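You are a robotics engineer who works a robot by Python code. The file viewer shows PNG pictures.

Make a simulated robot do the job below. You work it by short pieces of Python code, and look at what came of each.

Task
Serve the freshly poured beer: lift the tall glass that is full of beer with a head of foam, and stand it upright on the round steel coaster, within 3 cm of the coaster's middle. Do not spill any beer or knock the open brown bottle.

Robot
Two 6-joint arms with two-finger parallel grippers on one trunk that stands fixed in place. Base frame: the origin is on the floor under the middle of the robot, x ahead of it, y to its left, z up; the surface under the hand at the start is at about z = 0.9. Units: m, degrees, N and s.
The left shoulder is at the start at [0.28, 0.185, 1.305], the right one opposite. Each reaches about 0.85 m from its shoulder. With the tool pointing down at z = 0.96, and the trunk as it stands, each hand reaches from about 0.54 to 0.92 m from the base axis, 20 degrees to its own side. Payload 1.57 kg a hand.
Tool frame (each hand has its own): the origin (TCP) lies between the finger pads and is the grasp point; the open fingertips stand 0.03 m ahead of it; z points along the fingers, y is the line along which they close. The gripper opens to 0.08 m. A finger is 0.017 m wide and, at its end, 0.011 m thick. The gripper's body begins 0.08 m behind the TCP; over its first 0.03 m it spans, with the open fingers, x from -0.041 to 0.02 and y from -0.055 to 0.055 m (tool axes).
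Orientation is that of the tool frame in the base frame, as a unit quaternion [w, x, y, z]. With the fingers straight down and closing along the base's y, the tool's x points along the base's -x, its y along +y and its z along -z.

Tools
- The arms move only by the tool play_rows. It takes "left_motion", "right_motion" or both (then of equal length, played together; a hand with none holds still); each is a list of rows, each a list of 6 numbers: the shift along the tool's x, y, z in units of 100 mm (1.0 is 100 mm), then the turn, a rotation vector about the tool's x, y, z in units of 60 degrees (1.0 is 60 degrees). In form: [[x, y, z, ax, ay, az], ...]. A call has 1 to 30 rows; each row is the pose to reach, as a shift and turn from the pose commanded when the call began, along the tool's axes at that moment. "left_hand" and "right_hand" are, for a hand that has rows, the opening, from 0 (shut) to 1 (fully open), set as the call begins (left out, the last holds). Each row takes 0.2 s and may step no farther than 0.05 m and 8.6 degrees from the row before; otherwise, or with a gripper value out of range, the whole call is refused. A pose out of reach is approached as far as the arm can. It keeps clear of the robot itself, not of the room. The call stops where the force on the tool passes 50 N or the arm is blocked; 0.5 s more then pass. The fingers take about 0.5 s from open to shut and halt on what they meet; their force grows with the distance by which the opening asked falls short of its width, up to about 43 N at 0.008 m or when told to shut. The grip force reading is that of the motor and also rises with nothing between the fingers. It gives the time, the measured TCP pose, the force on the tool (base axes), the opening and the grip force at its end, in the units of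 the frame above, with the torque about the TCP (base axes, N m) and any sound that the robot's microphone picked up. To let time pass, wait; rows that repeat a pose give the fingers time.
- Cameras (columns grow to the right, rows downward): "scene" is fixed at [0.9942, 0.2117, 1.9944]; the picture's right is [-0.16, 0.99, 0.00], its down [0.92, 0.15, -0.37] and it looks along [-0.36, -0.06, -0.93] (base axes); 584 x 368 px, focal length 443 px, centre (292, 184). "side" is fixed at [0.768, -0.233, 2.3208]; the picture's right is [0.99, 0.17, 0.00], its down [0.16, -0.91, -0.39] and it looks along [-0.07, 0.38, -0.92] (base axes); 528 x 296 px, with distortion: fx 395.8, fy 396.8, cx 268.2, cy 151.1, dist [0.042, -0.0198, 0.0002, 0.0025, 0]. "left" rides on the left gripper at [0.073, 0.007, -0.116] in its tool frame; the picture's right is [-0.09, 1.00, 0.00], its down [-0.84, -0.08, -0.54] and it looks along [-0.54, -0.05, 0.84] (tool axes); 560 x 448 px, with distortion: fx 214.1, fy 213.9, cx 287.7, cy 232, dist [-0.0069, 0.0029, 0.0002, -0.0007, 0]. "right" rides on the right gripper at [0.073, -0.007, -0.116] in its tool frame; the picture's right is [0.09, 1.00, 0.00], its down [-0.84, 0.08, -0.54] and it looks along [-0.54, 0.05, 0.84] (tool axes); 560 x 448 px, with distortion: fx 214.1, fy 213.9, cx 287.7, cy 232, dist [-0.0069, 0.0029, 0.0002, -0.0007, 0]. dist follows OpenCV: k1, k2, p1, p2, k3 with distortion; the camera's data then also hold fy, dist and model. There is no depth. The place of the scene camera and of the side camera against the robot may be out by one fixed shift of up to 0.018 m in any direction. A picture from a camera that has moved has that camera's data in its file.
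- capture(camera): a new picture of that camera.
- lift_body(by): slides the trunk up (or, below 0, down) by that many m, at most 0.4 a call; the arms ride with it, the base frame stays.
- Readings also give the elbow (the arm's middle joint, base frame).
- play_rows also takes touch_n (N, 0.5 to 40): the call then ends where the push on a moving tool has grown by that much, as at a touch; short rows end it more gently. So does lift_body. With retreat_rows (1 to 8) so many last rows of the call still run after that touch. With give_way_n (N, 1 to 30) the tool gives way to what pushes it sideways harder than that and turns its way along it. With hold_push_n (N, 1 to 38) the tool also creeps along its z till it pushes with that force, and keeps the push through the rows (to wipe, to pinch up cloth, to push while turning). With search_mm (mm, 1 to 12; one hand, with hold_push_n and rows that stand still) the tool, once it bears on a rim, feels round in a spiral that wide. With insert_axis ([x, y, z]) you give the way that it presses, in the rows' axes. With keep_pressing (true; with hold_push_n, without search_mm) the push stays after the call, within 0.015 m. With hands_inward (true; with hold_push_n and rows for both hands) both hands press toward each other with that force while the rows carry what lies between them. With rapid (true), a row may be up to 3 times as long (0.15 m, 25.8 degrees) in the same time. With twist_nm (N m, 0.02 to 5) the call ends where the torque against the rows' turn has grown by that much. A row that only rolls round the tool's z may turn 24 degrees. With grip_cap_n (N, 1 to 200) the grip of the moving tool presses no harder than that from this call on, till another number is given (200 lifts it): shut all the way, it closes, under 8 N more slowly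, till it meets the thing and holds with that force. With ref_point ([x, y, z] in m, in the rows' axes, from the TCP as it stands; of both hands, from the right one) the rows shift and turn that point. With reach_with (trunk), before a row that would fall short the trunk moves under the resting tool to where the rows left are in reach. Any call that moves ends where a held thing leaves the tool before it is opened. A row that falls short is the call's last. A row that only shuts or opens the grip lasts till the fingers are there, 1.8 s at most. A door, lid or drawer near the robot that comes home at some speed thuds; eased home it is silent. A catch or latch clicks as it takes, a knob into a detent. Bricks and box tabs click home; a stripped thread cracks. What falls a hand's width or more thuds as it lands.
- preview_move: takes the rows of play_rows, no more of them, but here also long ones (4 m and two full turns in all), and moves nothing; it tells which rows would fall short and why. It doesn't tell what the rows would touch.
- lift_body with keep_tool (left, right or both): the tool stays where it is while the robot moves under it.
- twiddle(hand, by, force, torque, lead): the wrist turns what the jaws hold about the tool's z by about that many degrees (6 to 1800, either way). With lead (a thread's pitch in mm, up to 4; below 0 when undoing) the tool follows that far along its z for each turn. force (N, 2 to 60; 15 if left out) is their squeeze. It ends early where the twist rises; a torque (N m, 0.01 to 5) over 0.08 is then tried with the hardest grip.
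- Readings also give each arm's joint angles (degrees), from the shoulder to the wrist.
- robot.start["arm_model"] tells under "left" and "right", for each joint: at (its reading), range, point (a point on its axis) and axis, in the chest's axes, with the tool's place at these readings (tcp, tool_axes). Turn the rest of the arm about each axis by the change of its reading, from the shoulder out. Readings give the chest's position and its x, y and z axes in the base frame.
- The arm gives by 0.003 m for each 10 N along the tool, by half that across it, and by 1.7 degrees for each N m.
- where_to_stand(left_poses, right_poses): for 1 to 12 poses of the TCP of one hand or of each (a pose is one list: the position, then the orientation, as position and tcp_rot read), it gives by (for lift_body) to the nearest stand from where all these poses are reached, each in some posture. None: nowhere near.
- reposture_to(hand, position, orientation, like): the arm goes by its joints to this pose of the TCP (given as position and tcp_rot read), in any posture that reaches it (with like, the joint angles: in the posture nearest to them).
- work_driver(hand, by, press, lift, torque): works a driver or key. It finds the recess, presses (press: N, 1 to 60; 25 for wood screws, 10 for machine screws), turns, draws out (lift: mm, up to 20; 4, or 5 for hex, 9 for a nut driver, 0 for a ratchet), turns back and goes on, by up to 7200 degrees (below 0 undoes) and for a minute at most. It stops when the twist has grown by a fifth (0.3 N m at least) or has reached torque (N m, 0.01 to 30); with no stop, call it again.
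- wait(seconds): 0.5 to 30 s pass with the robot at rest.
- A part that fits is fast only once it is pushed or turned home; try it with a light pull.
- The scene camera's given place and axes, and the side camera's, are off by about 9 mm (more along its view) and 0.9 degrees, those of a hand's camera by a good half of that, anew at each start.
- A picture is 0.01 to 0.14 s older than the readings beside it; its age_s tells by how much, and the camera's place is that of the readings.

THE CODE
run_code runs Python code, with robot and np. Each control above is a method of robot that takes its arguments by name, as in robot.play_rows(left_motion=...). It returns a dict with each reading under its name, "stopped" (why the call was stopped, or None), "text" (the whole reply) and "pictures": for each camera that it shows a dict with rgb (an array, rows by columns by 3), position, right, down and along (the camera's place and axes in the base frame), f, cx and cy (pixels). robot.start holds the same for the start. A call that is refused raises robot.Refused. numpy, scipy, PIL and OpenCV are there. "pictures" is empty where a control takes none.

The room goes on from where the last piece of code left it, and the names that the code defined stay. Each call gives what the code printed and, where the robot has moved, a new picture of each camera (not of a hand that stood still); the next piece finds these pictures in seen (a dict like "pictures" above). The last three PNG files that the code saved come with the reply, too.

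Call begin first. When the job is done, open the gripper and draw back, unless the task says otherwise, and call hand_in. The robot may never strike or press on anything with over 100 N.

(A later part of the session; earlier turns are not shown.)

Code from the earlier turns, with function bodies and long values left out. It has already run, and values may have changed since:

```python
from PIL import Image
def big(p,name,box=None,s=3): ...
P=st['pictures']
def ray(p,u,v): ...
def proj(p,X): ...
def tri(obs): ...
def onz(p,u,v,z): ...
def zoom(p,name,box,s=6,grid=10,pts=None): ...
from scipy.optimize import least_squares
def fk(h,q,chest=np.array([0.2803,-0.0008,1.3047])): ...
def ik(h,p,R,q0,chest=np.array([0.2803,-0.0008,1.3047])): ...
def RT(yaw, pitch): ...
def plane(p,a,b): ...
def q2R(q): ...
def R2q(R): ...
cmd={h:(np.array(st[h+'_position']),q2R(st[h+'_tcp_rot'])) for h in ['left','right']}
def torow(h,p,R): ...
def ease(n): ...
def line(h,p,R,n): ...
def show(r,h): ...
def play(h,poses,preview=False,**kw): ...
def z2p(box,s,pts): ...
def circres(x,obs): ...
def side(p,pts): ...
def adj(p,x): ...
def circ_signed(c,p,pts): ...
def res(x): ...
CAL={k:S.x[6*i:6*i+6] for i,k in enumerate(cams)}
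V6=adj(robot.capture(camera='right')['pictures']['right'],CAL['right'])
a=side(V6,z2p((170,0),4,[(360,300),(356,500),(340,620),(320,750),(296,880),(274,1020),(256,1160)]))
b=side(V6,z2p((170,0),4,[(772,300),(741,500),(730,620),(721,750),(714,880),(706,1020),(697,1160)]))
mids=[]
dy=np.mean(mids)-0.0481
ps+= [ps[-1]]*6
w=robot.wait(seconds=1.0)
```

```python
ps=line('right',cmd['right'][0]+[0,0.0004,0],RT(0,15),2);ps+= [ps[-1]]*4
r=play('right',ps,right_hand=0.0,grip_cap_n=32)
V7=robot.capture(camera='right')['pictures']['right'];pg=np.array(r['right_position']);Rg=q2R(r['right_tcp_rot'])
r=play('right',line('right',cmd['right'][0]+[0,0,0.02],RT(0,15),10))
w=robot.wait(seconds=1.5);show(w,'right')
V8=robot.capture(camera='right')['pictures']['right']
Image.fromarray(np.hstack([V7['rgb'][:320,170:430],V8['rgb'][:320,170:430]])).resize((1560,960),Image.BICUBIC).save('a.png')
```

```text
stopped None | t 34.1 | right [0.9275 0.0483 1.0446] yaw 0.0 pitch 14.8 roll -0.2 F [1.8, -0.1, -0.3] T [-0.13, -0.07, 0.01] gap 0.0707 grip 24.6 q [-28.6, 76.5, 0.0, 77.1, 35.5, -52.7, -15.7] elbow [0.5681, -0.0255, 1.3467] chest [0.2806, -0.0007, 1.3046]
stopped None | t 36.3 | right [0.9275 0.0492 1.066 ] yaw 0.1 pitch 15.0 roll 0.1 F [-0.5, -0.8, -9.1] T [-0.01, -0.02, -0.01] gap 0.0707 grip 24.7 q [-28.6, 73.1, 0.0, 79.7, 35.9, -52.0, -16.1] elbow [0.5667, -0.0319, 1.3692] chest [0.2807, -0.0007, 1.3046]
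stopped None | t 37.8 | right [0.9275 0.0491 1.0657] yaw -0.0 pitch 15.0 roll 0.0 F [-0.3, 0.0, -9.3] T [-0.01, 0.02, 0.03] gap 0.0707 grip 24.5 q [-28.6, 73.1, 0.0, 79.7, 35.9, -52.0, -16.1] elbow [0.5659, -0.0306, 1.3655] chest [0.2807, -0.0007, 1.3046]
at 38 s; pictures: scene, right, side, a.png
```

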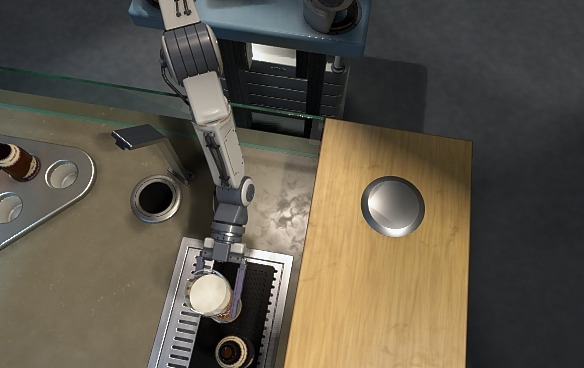

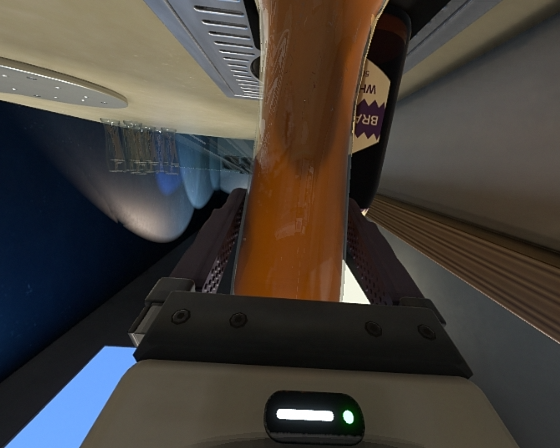

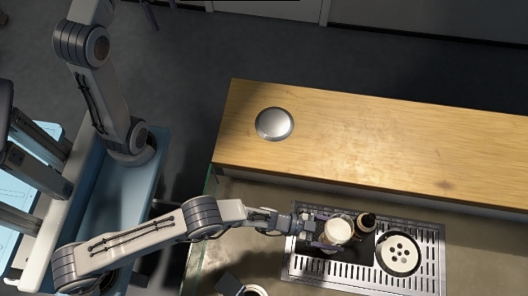

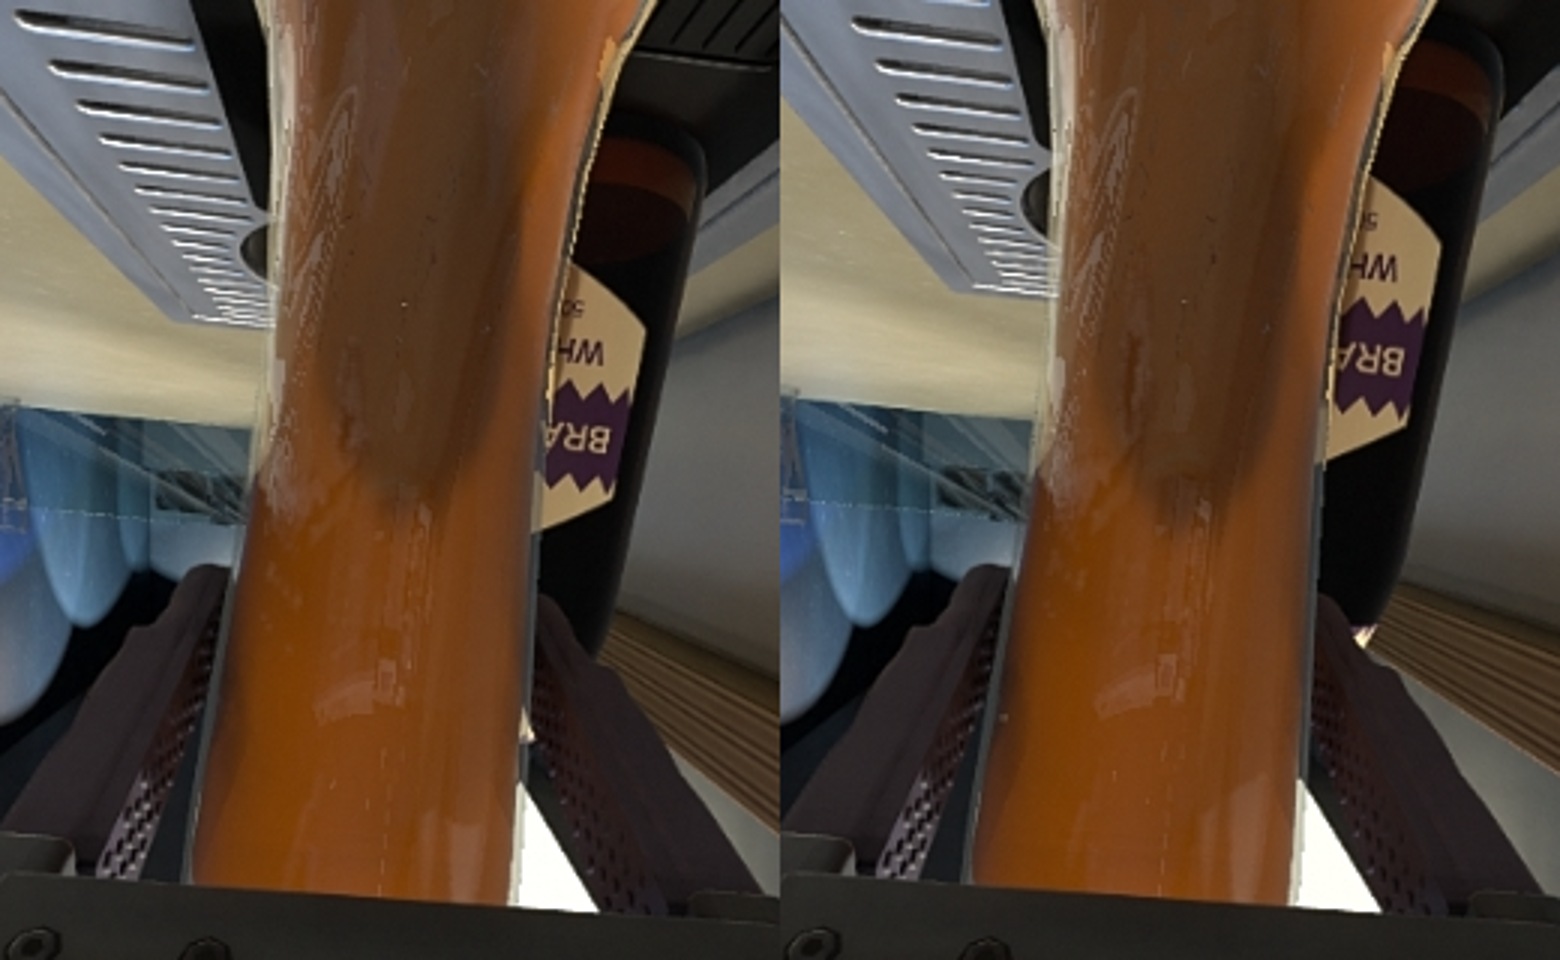

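```python
ps=line('right',(0.905,0.045,1.31),RT(15,15),30)
q=np.array(w['right_joint angles'])
for p,R in ps[4::5]:
    q,e=ik('right',p,R,q);print(q.round(0),round(e,4))
pv=play('right',ps,preview=True)
if 'every row is in reach' in pv['text']:
    r=play('right',ps)
    w=robot.wait(seconds=1.0);show(w,'right')
```

```text
[-28.  70.   0.  82.  35. -51. -16.] 0.0
[-27.  63.   0.  89.  31. -49. -15.] 0.0
[-26.  53.   0.  95.  25. -45. -14.] 0.0
[-24.  44.   0.  99.  20. -39. -13.] 0.0
[-23.  38.   0. 100.  16. -33. -11.] 0.0
[-23.  36.   0. 100.  15. -31. -11.] 0.0
every row is in reach
stopped None | t 44.1 | right [0.9047 0.0458 1.3097] yaw 14.8 pitch 15.3 roll -0.2 F [-0.8, 0.2, -9.2] T [0.01, -0.04, -0.03] gap 0.0707 grip 24.4 q [-22.9, 35.4, 0.0, 100.0, 15.6, -31.0, -11.4] elbow [0.4804, -0.1012, 1.5505] chest [0.2807, -0.0007, 1.3046]
stopped None | t 45.1 | right [0.9048 0.0459 1.3095] yaw 14.8 pitch 15.3 roll -0.2 F [-0.6, 0.0, -9.0] T [-0.02, -0.01, -0.02] gap 0.0707 grip 24.6 q [-22.9, 35.4, 0.0, 100.0, 15.6, -31.0, -11.4] elbow [0.4827, -0.0989, 1.5537] chest [0.2807, -0.0007, 1.3046]
at 45 s; pictures: scene, right, side
```

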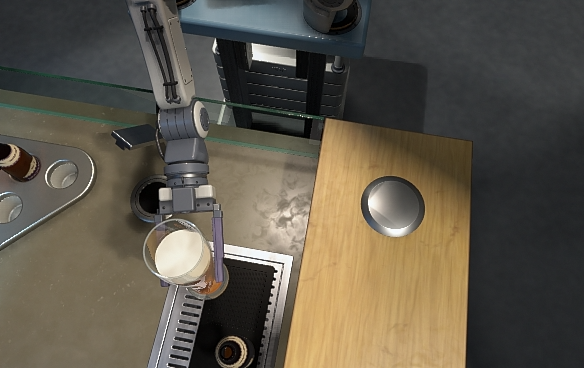

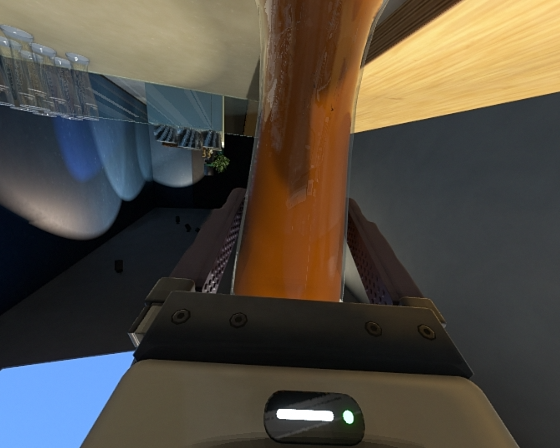

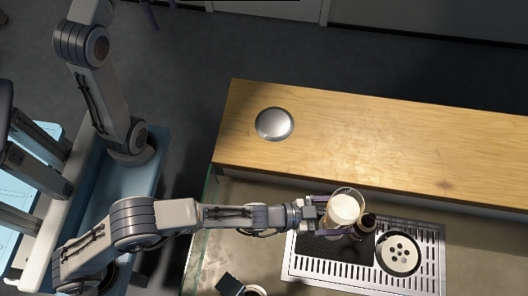

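```python
ps=line('right',(0.679,0.377,1.31),RT(52,15),30)
q=np.array(w['right_joint angles'])
for p,R in ps[4::5]:
    q,e=ik('right',p,R,q);print(q.round(0),round(e,4),fk('right',q)[2][[3,5]].ravel())
pv=play('right',ps,preview=True)
if 'every row is in reach' in pv['text']:
    r=play('right',ps)
    w=robot.wait(seconds=1.0);show(w,'right')
    L2=robot.capture(camera='left')['pictures']['left']
    zoom(L2,'a.png',(220,220,370,330),7)
```

```text
[-25.  35.   0. 101.  14. -32. -10.] 0.0 [ 0.4767 -0.0941  1.5542  0.6826  0.0019  1.3683]
[-31.  33.   0. 104.  12. -33.  -9.] 0.0 [ 0.46   -0.0767  1.5597  0.6504  0.0387  1.3683]
[-40.  33.   0. 105.  11. -33.  -8.] 0.0 [ 0.4407 -0.0514  1.5605  0.6108  0.091   1.3683]
[-48.  35.   0. 101.  10. -32.  -7.] 0.0 [ 0.4246 -0.0235  1.5538  0.5759  0.1465  1.3683]
[-54.  38.   0.  96.   9. -29.  -7.] 0.0 [ 0.4146 -0.001   1.5436  0.5531  0.1894  1.3683]
[-56.  39.   0.  94.   8. -28.  -6.] 0.0 [0.4111 0.0077 1.5385 0.5452 0.2057 1.3683]
every row is in reach
stopped None | t 51.6 | right [0.6804 0.3779 1.3113] yaw 51.9 pitch 15.3 roll 0.0 F [-0.2, -0.1, -9.4] T [0.0, 0.0, 0.02] gap 0.0707 grip 24.9 q [-55.9, 38.6, 0.0, 93.5, 8.6, -27.0, -6.6] elbow [0.4136, 0.0063, 1.5415] chest [0.2806, -0.0005, 1.3046]
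stopped None | t 52.6 | right [0.6803 0.378  1.3113] yaw 51.9 pitch 15.3 roll 0.0 F [0.6, 0.4, -8.9] T [-0.04, -0.01, -0.04] gap 0.0707 grip 25.1 q [-55.9, 38.6, 0.0, 93.5, 8.6, -27.0, -6.6] elbow [0.4115, 0.0088, 1.5384] chest [0.2806, -0.0005, 1.3046]
at 53 s; pictures: scene, right, side, a.png
```

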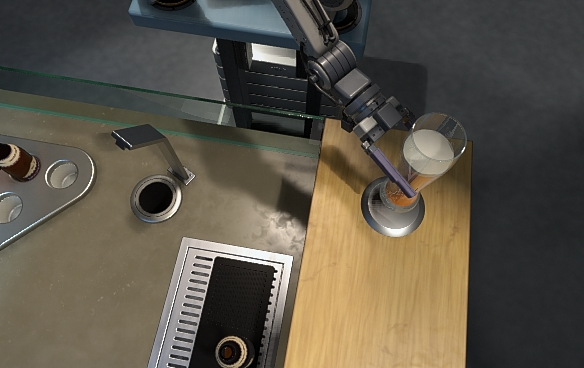

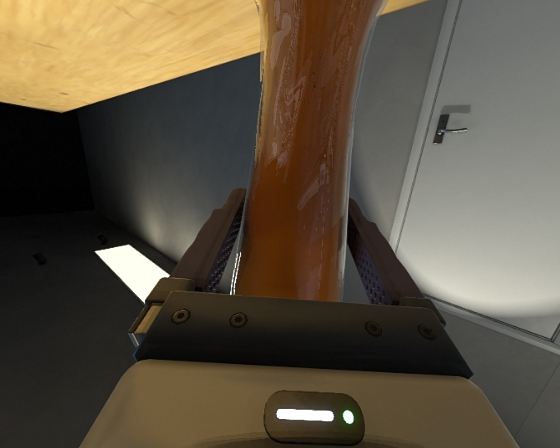

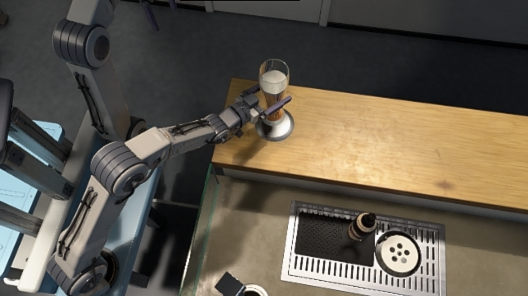

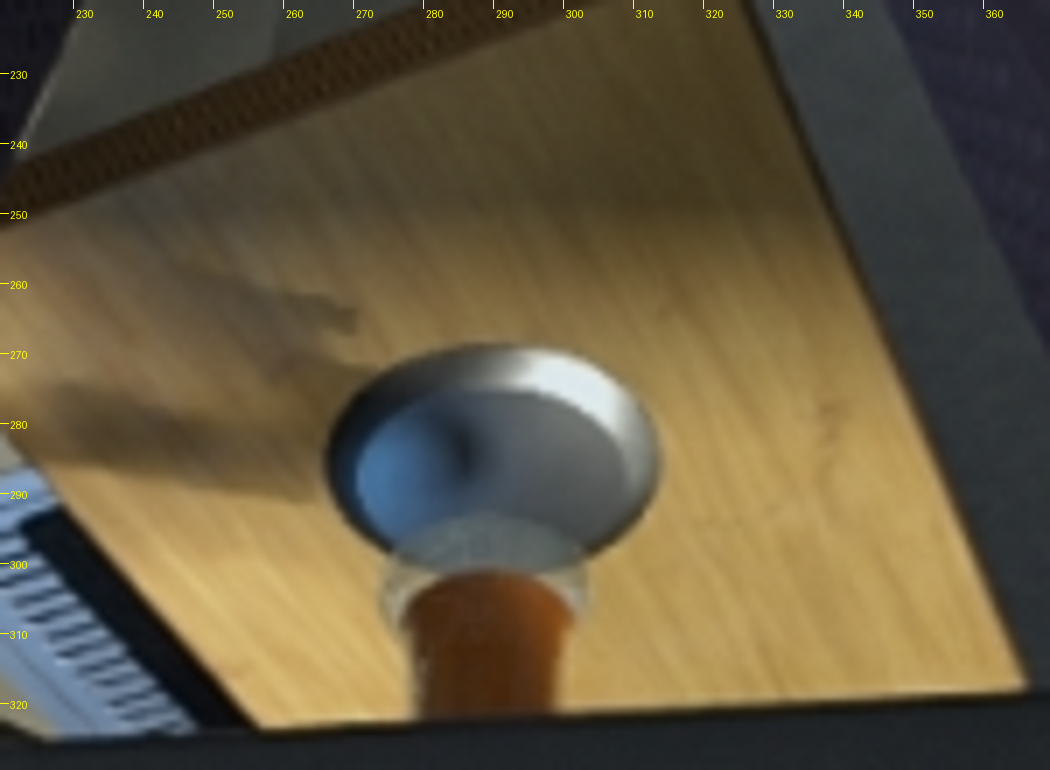

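```python
top=[('left',P['left'],z2p((150,190),6,[(884,235),(1185,205),(1055,95),(1010,355),(940,135),(1130,310)])),
('left',L2,z2p((220,220),7,[(356,478),(626,475),(490,390),(400,415),(580,412)])),
('scene',P['scene'],z2p((0,0),2.5,[(920,508),(1049,515),(980,451),(988,573)])),]
s=least_squares(lambda c:np.concatenate([circ_signed(c,adj(p,CAL[k]),pts) for k,p,pts in top]),[0.679,0.377,1.125,0.052],x_scale=.01);print('coaster top',s.x,s.fun.round(1));CT=s.x
zoom(seen['scene'],'a.png',(340,100,480,250),6,pts=proj(adj(seen['scene'],CAL['scene']),np.array([[0.6803+0.038*np.cos(t),0.378+0.038*np.sin(t),1.3113-0.131] for t in np.linspace(0,6.28,24)]+[[0.6803+0.039*np.cos(t),0.378+0.039*np.sin(t),1.3113+0.1147] for t in np.linspace(0,6.28,24)])))
zoom(L2,'b.png',(220,220,370,330),7,pts=proj(adj(L2,CAL['left']),np.array([[0.6803+0.038*np.cos(t),0.378+0.038*np.sin(t),1.3113-0.131] for t in np.linspace(0,6.28,24)])))
zoom(seen['side'],'c.png',(230,50,320,150),9,pts=proj(adj(seen['side'],CAL['side']),np.array([[0.6803+0.038*np.cos(t),0.378+0.038*np.sin(t),1.3113-0.131] for t in np.linspace(0,6.28,24)]+[[0.6803+0.039*np.cos(t),0.378+0.039*np.sin(t),1.3113+0.1147] for t in np.linspace(0,6.28,24)])))
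```

```text
coaster top [0.6823 0.3751 1.1284 0.0522] [-0.9  0.6  0.5  0.2 -0.7 -0.6  0.6 -0.3 -0.2  0.1 -0.3  0.7 -0.1  0.   0.2]
at 53 s; pictures: a.png, b.png, c.png
```

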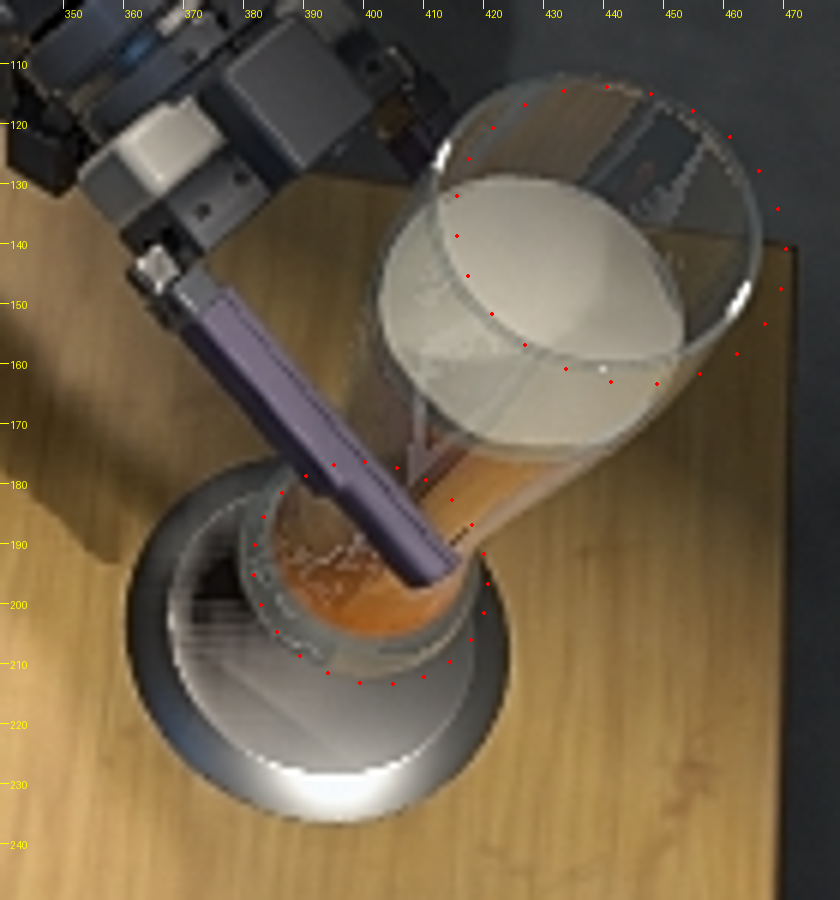

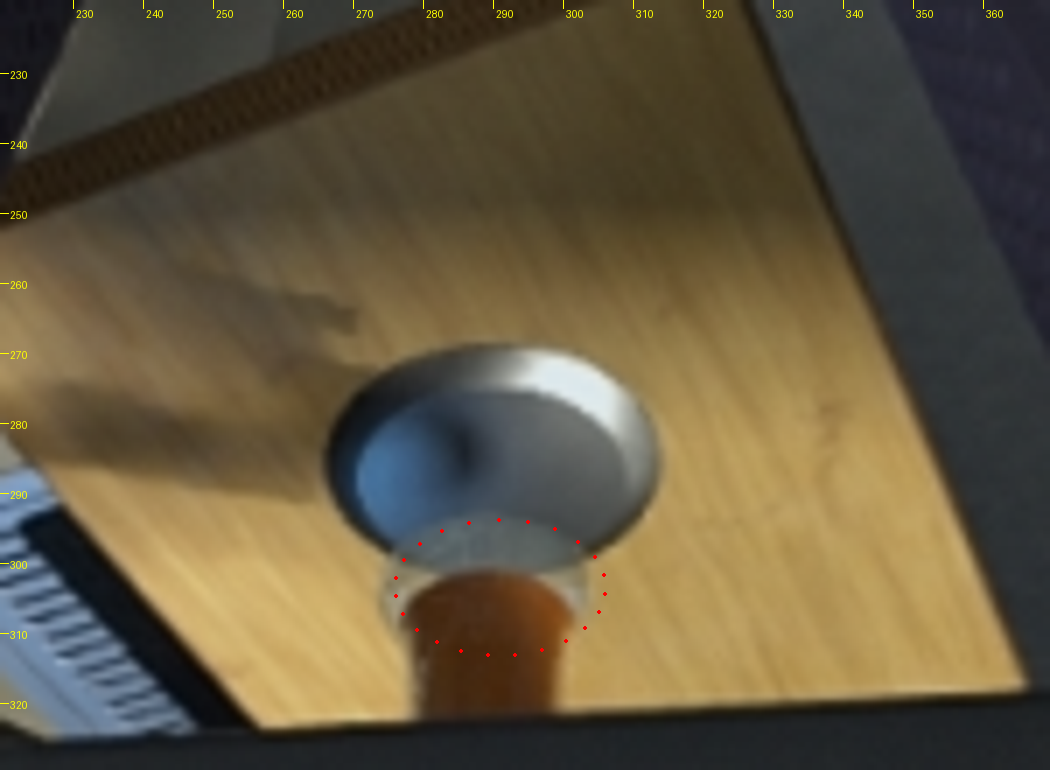

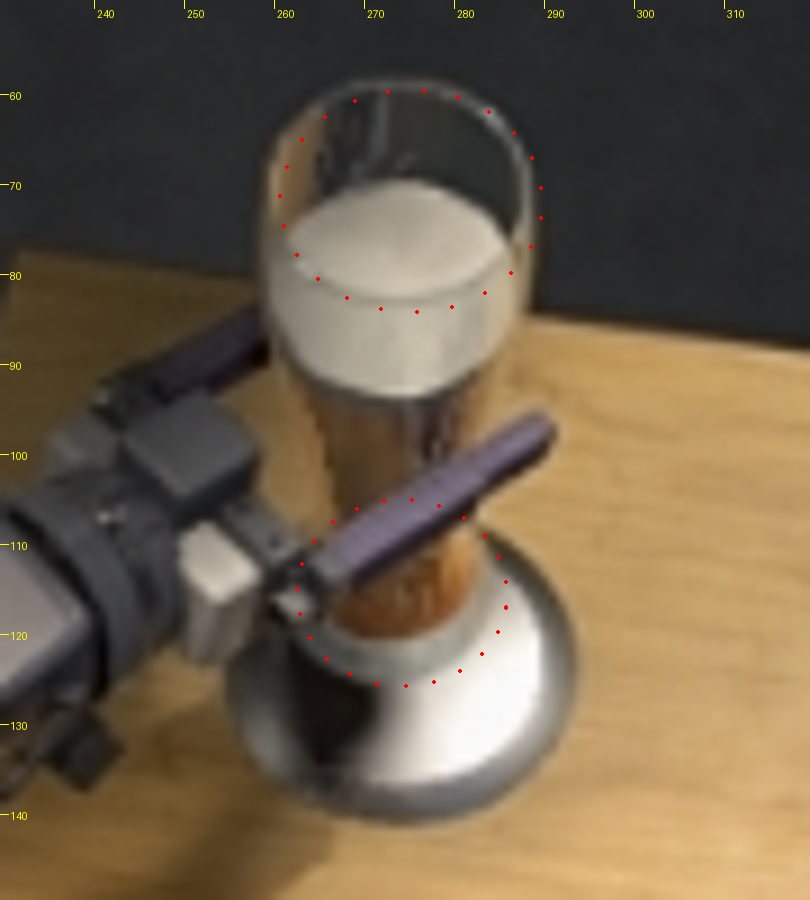

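```python
r=play('right',line('right',(0.683,0.377,1.278),RT(52,14.8),12),touch_n=5)
if r['stopped'] is None:
    p0=cmd['right'][0]
    ps=[(p0+[0,0,-0.0012*(i+1)],RT(52,14.8)) for i in range(30)]
    r=play('right',ps,touch_n=4)
w=robot.wait(seconds=1.0);show(w,'right')
L3=robot.capture(camera='left')['pictures']['left']
zoom(L3,'a.png',(220,220,370,330),7)
```

```text
stopped None | t 55.6 | right [0.6832 0.3781 1.2787] yaw 52.0 pitch 14.7 roll 0.0 F [0.4, -1.0, -9.3] T [0.03, -0.01, 0.0] gap 0.0707 grip 24.6 q [-55.5, 42.4, 0.0, 94.3, 6.6, -32.1, -4.7] elbow [0.4211, 0.0182, 1.5229] chest [0.2806, -0.0005, 1.3046]
clock: 59.8
left_position: [0.3297, 0.5293, 1.4196]
left_tcp_rot: [0.003, 0.173, 0.985, -0.002]
left_contact_force: [-0.5, -0.1, 0.4]
left_torque: [0.0, 0.0, 0.0]
left_finger_gap: 0.0799
left_grip_force: 0.0
left_joint angles: [82.1, 3.6, 0.0, 90.4, 0.3, 86.1, -101.9]
left_elbow: [0.2902, 0.2402, 1.6314]
right_position: [0.6823, 0.3764, 1.2607]
right_tcp_rot: [0.549, -0.346, 0.713, 0.266]
right_contact_force: [0.8, 0.4, -5.5]
right_torque: [-0.05, 0.02, 0.01]
right_finger_gap: 0.0707
right_grip_force: 24.6
right_joint angles: [-55.6, 44.4, 0.0, 94.6, 6.4, -34.5, -4.4]
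right_elbow: [0.4251, 0.0277, 1.5142]
right joints allow a turn about the tool's z of: [170.0, -170.0]
trunk travel left (down, up): [-0.9, 0.09]
chest position: [0.2805, -0.0005, 1.3046]
chest axes: [[1.0, 0.0, -0.0003], [0.0, 1.0, -0.0002], [0.0003, 0.0002, 1.0]]
stopped in row 18 (right hand): the force on the tool changed by as much as was asked; the commanded pose now lies on the row's line, as far along as the tool got
stopped stopped in row 18 (right hand): the force on the tool changed by as much as was asked; the commanded pose now lies on the row's line, as far along as the tool got | t 59.8 | right [0.6823 0.3764 1.2607] yaw 51.7 pitch 14.8 roll -0.0 F [0.8, 0.4, -5.5] T [-0.05, 0.02, 0.01] gap 0.0707 grip 24.6 q [-55.6, 44.4, 0.0, 94.6, 6.4, -34.5, -4.4] elbow [0.4251, 0.0277, 1.5142] chest [0.2805, -0.0005, 1.3046]
stopped None | t 60.8 | right [0.6826 0.3768 1.2606] yaw 51.7 pitch 14.9 roll -0.1 F [-0.2, 0.2, -7.1] T [-0.09, 0.02, -0.02] gap 0.0707 grip 25.0 q [-55.6, 44.5, 0.0, 94.4, 6.4, -34.3, -4.5] elbow [0.4244, 0.0254, 1.5127] chest [0.2805, -0.0005, 1.3046]
at 61 s; pictures: scene, right, side, a.png
```

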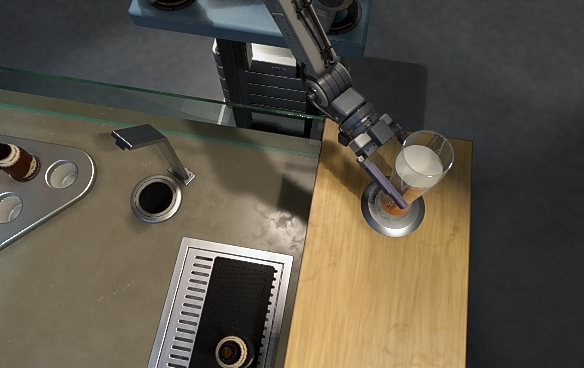

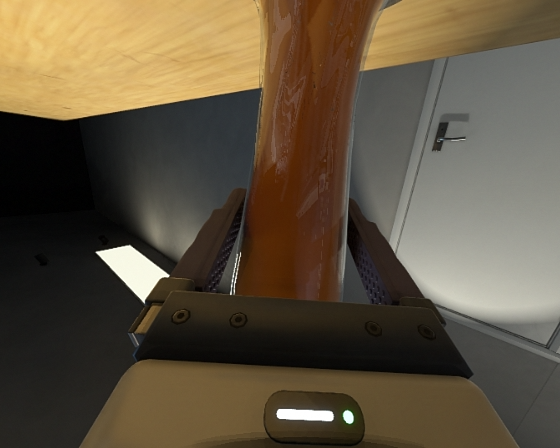

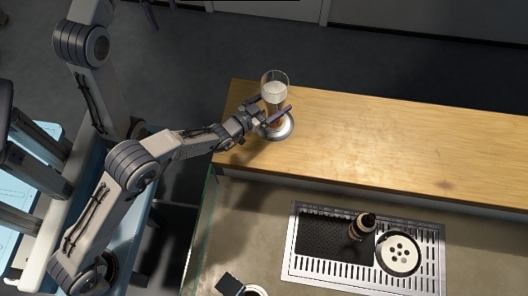

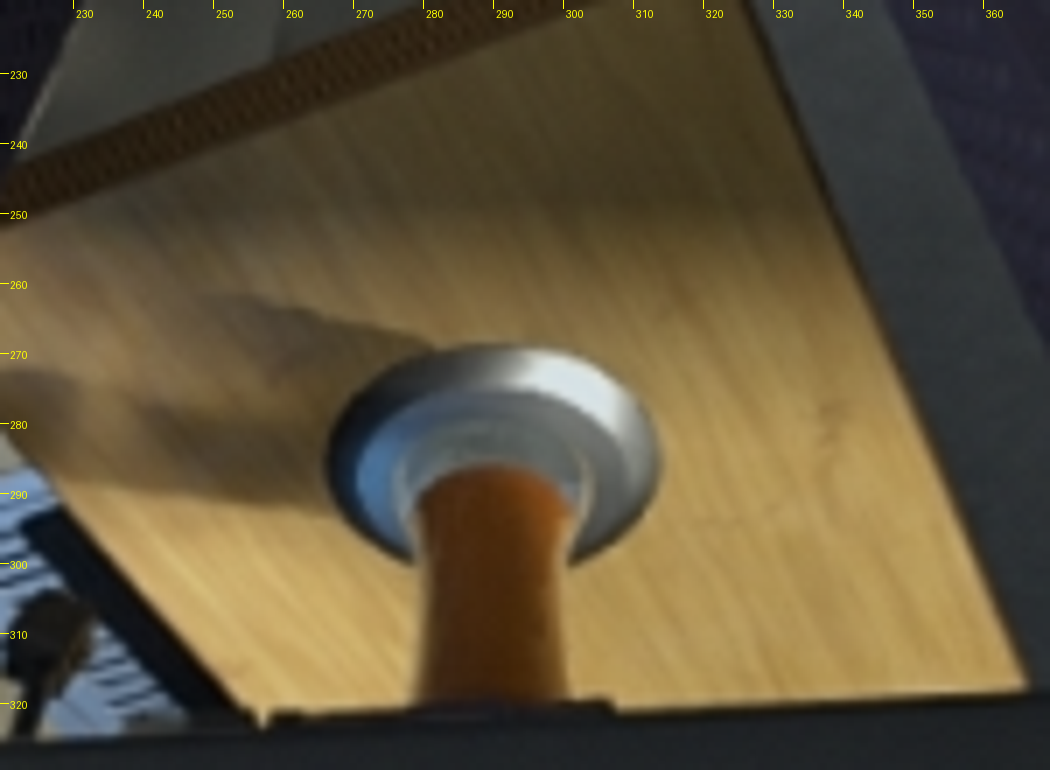

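```python
for i in range(5):
    p0,R0=cmd['right']
    r=play('right',[(p0+[0,0,-0.0006],R0)]*4)
    if r['right_contact_force'][2]>-2: break
w=robot.wait(seconds=1.0);show(w,'right')
```

```text
stopped None | t 61.6 | right [0.6827 0.3768 1.2607] yaw 51.9 pitch 14.9 roll -0.1 F [-1.1, -0.1, -6.9] T [-0.08, -0.02, 0.02] gap 0.0707 grip 24.7 q [-55.6, 44.5, 0.0, 94.4, 6.4, -34.3, -4.4] elbow [0.4244, 0.0254, 1.5127] chest [0.2806, -0.0005, 1.3046]
stopped None | t 62.5 | right [0.6824 0.3769 1.2597] yaw 51.8 pitch 14.7 roll -0.1 F [-0.6, -0.1, -4.8] T [-0.12, 0.0, 0.01] gap 0.0707 grip 25.0 q [-55.6, 44.6, 0.0, 94.3, 6.4, -34.3, -4.5] elbow [0.4244, 0.0254, 1.5127] chest [0.2804, -0.0005, 1.3047]
stopped None | t 63.4 | right [0.682  0.3765 1.2597] yaw 51.8 pitch 14.6 roll -0.2 F [0.1, 1.0, -1.3] T [-0.1, -0.08, 0.02] gap 0.0707 grip 24.8 q [-55.6, 44.6, 0.0, 94.5, 6.3, -34.6, -4.4] elbow [0.4244, 0.0254, 1.5127] chest [0.2803, -0.0005, 1.3047]
stopped None | t 64.4 | right [0.682  0.3767 1.2596] yaw 51.9 pitch 14.8 roll -0.2 F [-0.3, 2.2, 0.5] T [-0.16, -0.1, -0.02] gap 0.0707 grip 24.7 q [-55.6, 44.6, 0.0, 94.3, 6.4, -34.3, -4.6] elbow [0.4244, 0.0254, 1.5127] chest [0.2802, -0.0006, 1.3047]
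at 64 s; pictures: scene, side
```

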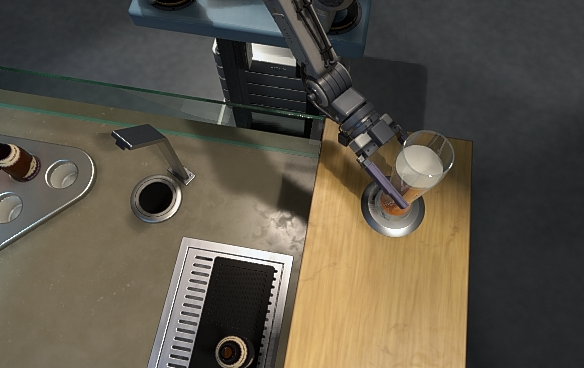

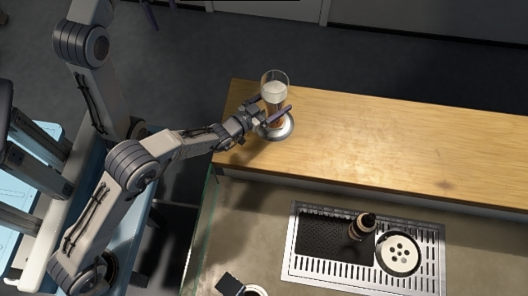

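```python
r=play('right',[cmd['right']]*4,right_hand=0.0,grip_cap_n=6)
r=play('right',[cmd['right']]*6,right_hand=1.0)
w=robot.wait(seconds=1.0);show(w,'right')
V9=robot.capture(camera='right')['pictures']['right']
zoom(V9,'a.png',(170,0,430,320),4)
```

```text
stopped None | t 65.3 | right [0.682  0.3762 1.2613] yaw 51.9 pitch 14.8 roll -0.3 F [0.7, 2.2, 0.3] T [-0.07, -0.02, 0.02] gap 0.0713 grip 4.8 q [-55.5, 44.6, 0.0, 94.4, 6.4, -34.3, -4.7] elbow [0.4244, 0.0254, 1.5127] chest [0.2802, -0.0006, 1.3047]
stopped None | t 68.1 | right [0.6822 0.3765 1.2608] yaw 51.8 pitch 14.6 roll -0.0 F [-0.1, 0.9, -0.4] T [0.0, 0.01, 0.02] gap 0.0802 grip 0.0 q [-55.5, 44.7, 0.0, 94.4, 6.2, -34.6, -4.2] elbow [0.4262, 0.0263, 1.5106] chest [0.2803, -0.0007, 1.3047]
stopped None | t 69.1 | right [0.6834 0.3765 1.2597] yaw 51.8 pitch 14.6 roll -0.0 F [-0.5, 0.5, 1.3] T [0.01, 0.03, 0.01] gap 0.0802 grip 0.0 q [-55.5, 44.8, 0.0, 94.3, 6.1, -34.6, -4.1] elbow [0.4254, 0.0285, 1.5145] chest [0.2803, -0.0007, 1.3047]
at 69 s; pictures: scene, right, side, a.png
```

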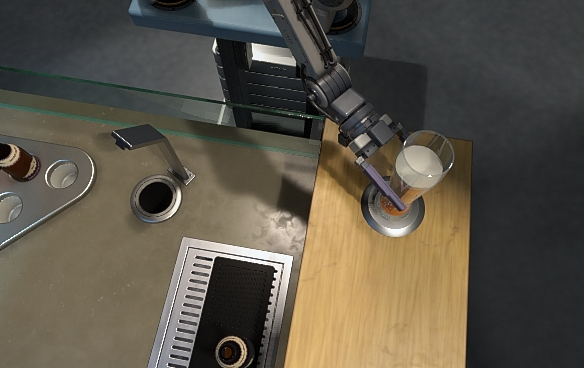

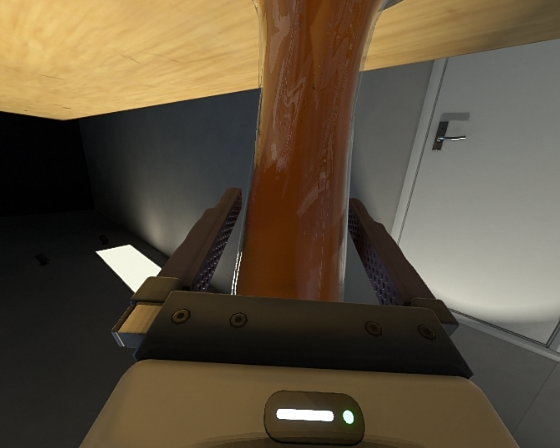

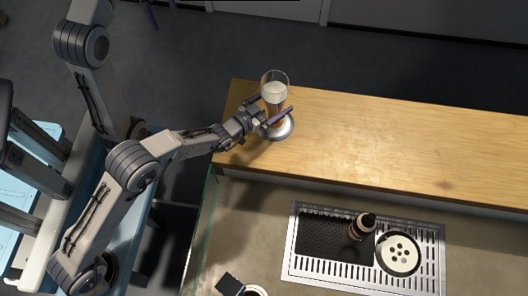

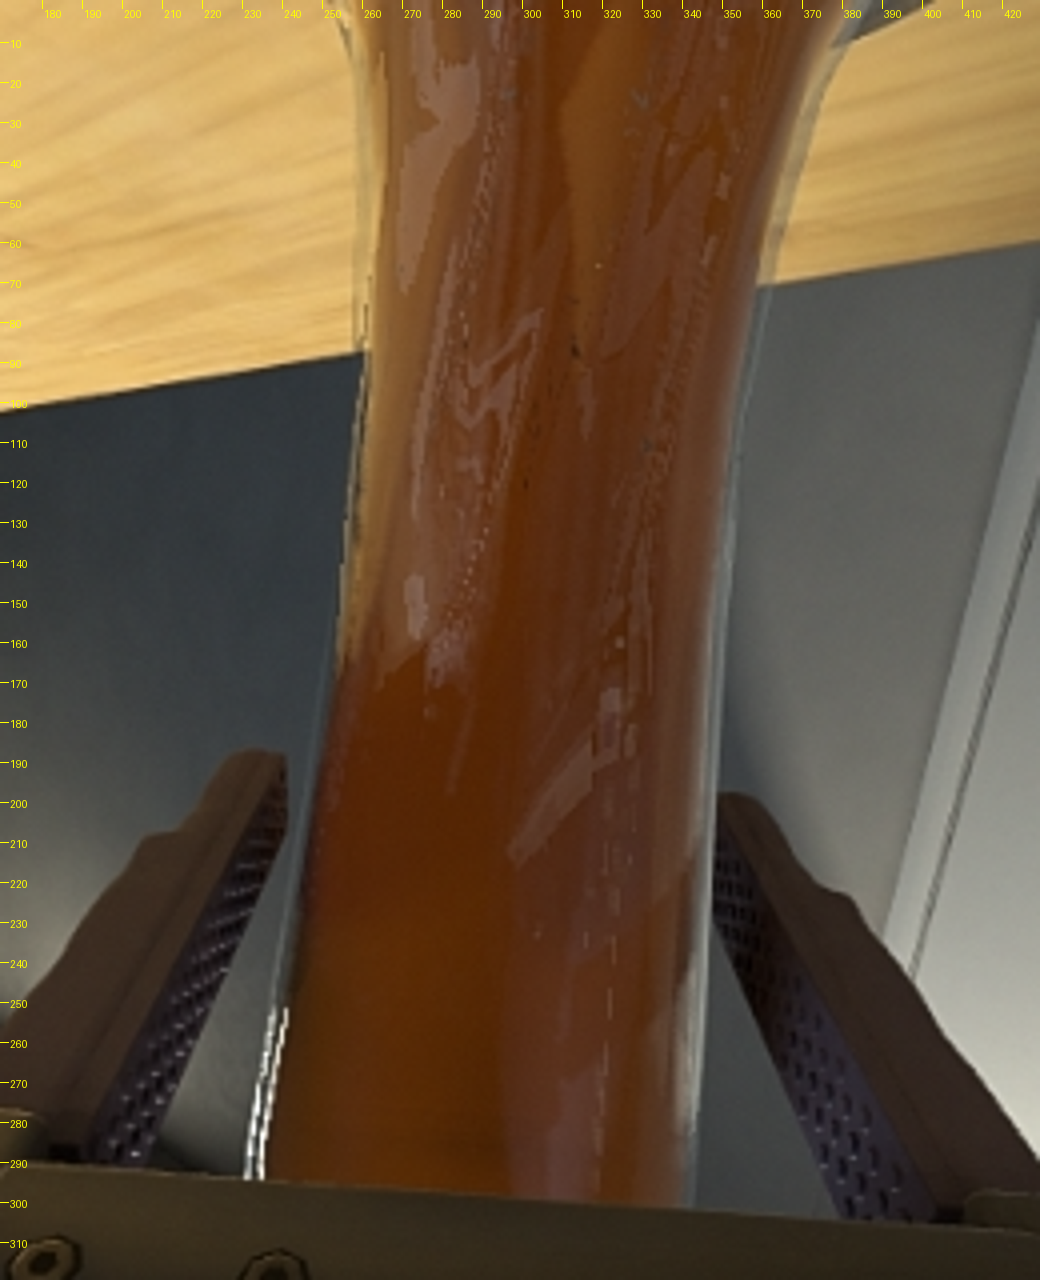

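```python
p0,R0=cmd['right'];hd=np.array([np.cos(np.radians(51.8)),np.sin(np.radians(51.8)),0])
ps=line('right',p0-0.12*hd,R0,20)
pv=play('right',ps,preview=True)
if 'every row is in reach' in pv['text']:
    r=play('right',ps,touch_n=3)
w=robot.wait(seconds=3.0);show(w,'right')
V10=robot.capture(camera='right')['pictures']['right'];L4=robot.capture(camera='left')['pictures']['left'];S4=robot.capture(camera='scene')['pictures']['scene']
Image.fromarray(V10['rgb'][::-1,::-1]).resize((1120,896),Image.BICUBIC).save('a.png')
zoom(S4,'b.png',(340,100,480,250),6)
Image.fromarray(np.hstack([P['scene']['rgb'][230:368,150:310],S4['rgb'][230:368,150:310]])).resize((1600,690),Image.BICUBIC).save('c.png')
```

```text
every row is in reach
stopped None | t 75.0 | right [0.6075 0.2837 1.2583] yaw 51.8 pitch 14.6 roll -0.0 F [0.0, 0.2, -0.2] T [0.0, 0.02, 0.02] gap 0.0802 grip 0.1 q [-56.7, 31.6, 0.0, 124.2, 6.0, -51.3, -2.5] elbow [0.3915, -0.0186, 1.5658] chest [0.2803, -0.0007, 1.3047]
stopped None | t 78.0 | right [0.6075 0.2837 1.2582] yaw 51.8 pitch 14.6 roll -0.0 F [-0.4, -0.1, -0.8] T [-0.02, -0.03, 0.0] gap 0.0802 grip 0.1 q [-56.7, 31.6, 0.0, 124.2, 6.0, -51.2, -2.5] elbow [0.3915, -0.0186, 1.5658] chest [0.2803, -0.0007, 1.3047]
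at 78 s; pictures: scene, right, side, a.png, b.png, c.png
```

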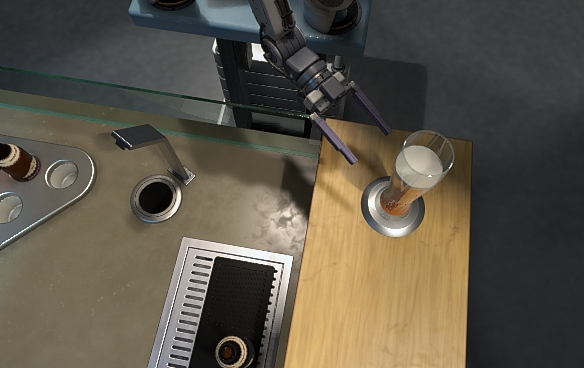

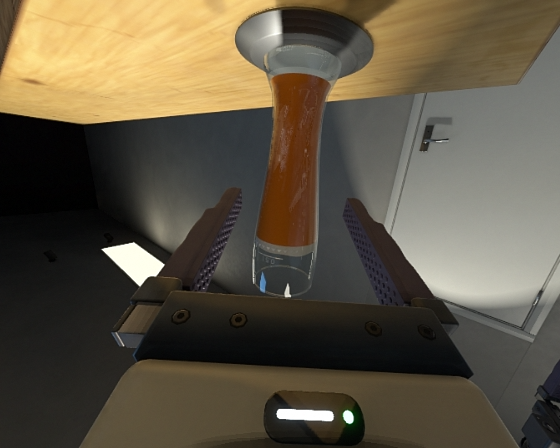

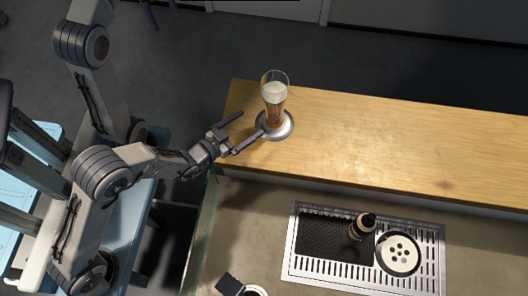

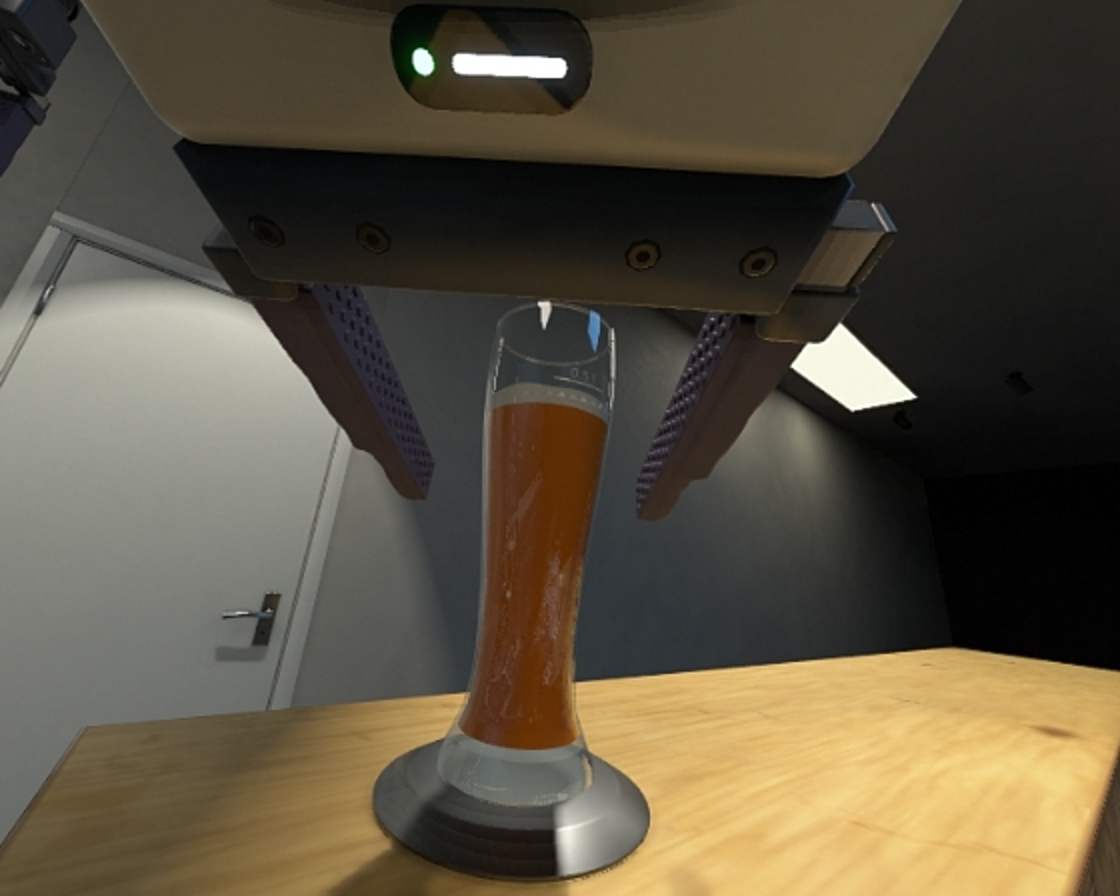

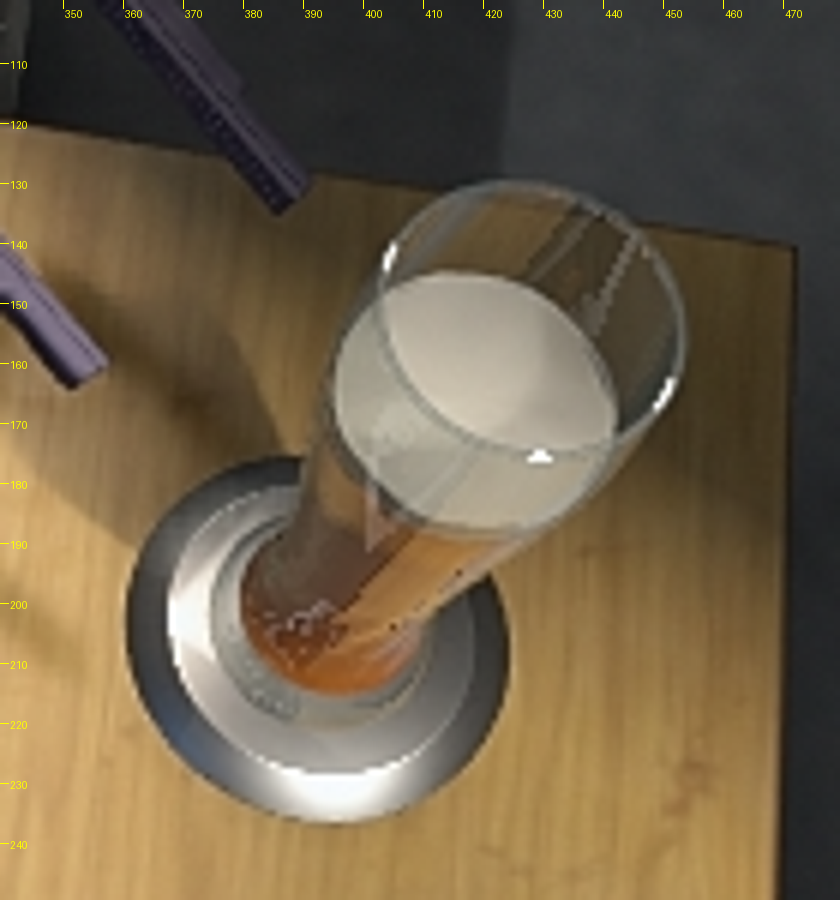

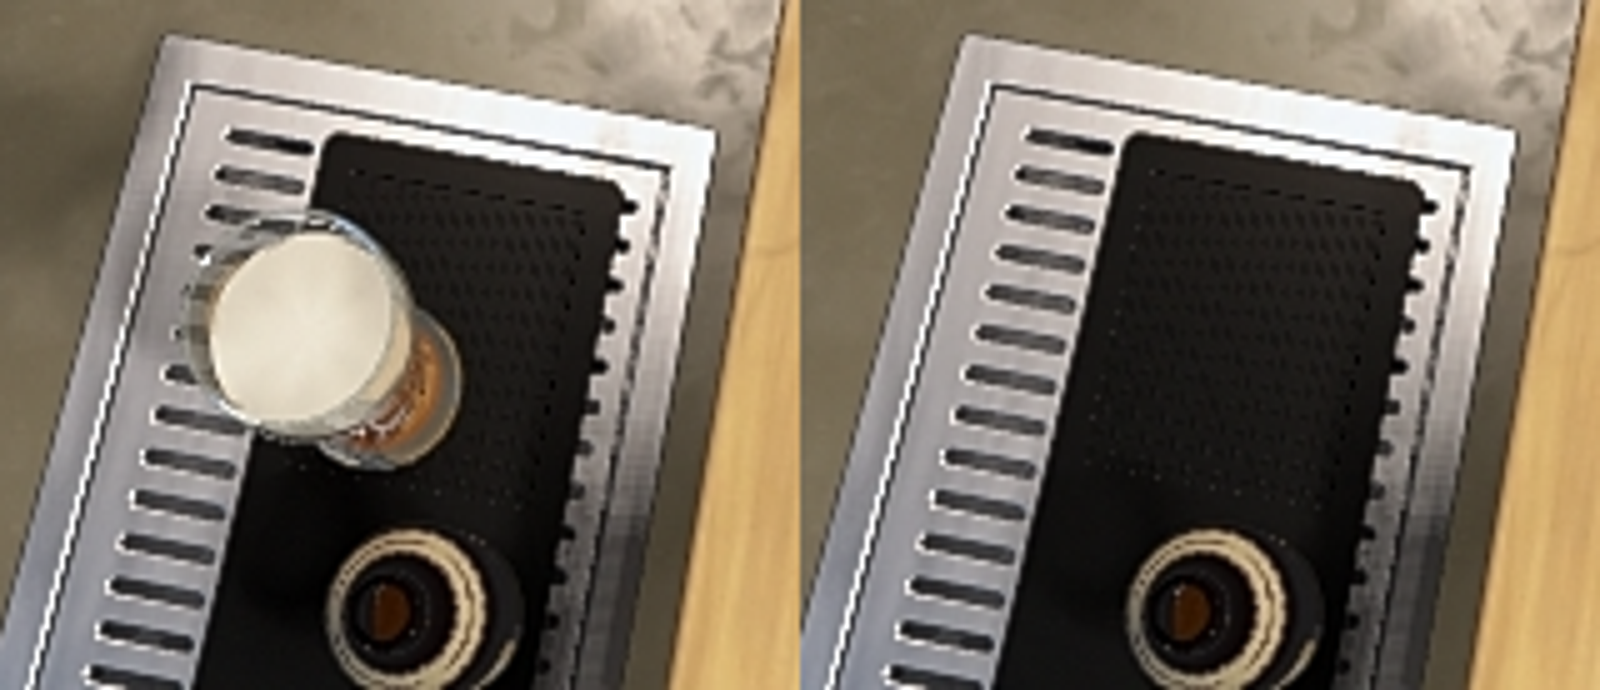

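```python
ps=line('right',(0.69,0.09,1.36),RT(33,15),16)
pv=play('right',ps,preview=True)
if 'every row is in reach' in pv['text']: r=play('right',ps)
Sx=adj(S4,CAL['scene'])
def fitc(pts,rad):
    return least_squares(lambda c:circ_signed([c[0],c[1],1.129,rad],Sx,z2p((340,100),6,pts)),[0.68,0.376],x_scale=.01).x
cg=fitc([(211,610),(230,675),(280,717),(335,728),(400,700),(235,540)],0.038)
cc=fitc([(167,605),(195,700),(330,773),(440,730),(474,640),(215,510)],0.052)
print('glass',cg,'coaster',cc,'offset',np.linalg.norm(cg-cc))
```

```text
every row is in reach
stopped None | t 81.5 | right [0.691  0.0918 1.3585] yaw 33.3 pitch 15.0 roll -0.1 F [-0.3, -0.5, 0.4] T [-0.01, -0.02, -0.01] gap 0.0802 grip 0.0 q [-34.2, 6.7, 0.0, 136.0, 1.4, -37.8, -0.9] elbow [0.3426, -0.1432, 1.6266] chest [0.2803, -0.0007, 1.3047]
glass [0.6805 0.373 ] coaster [0.6824 0.3733] offset 0.0019526250869332182
at 82 s; pictures: scene, right, side
```

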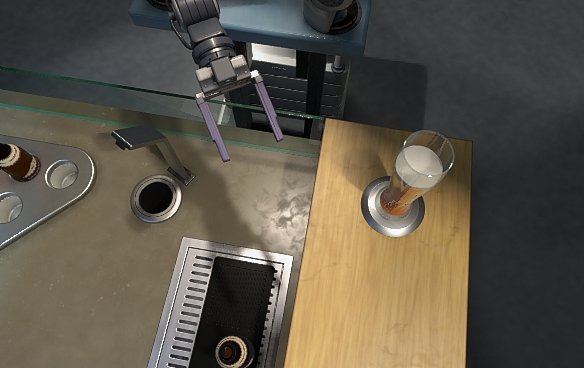

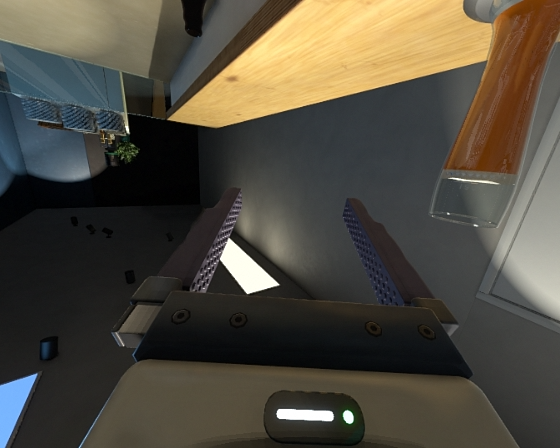

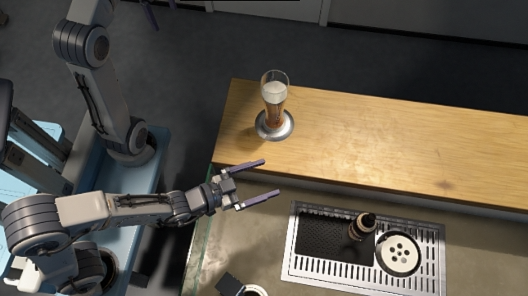

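Request:
hand_in()

```text
Handed in.
```

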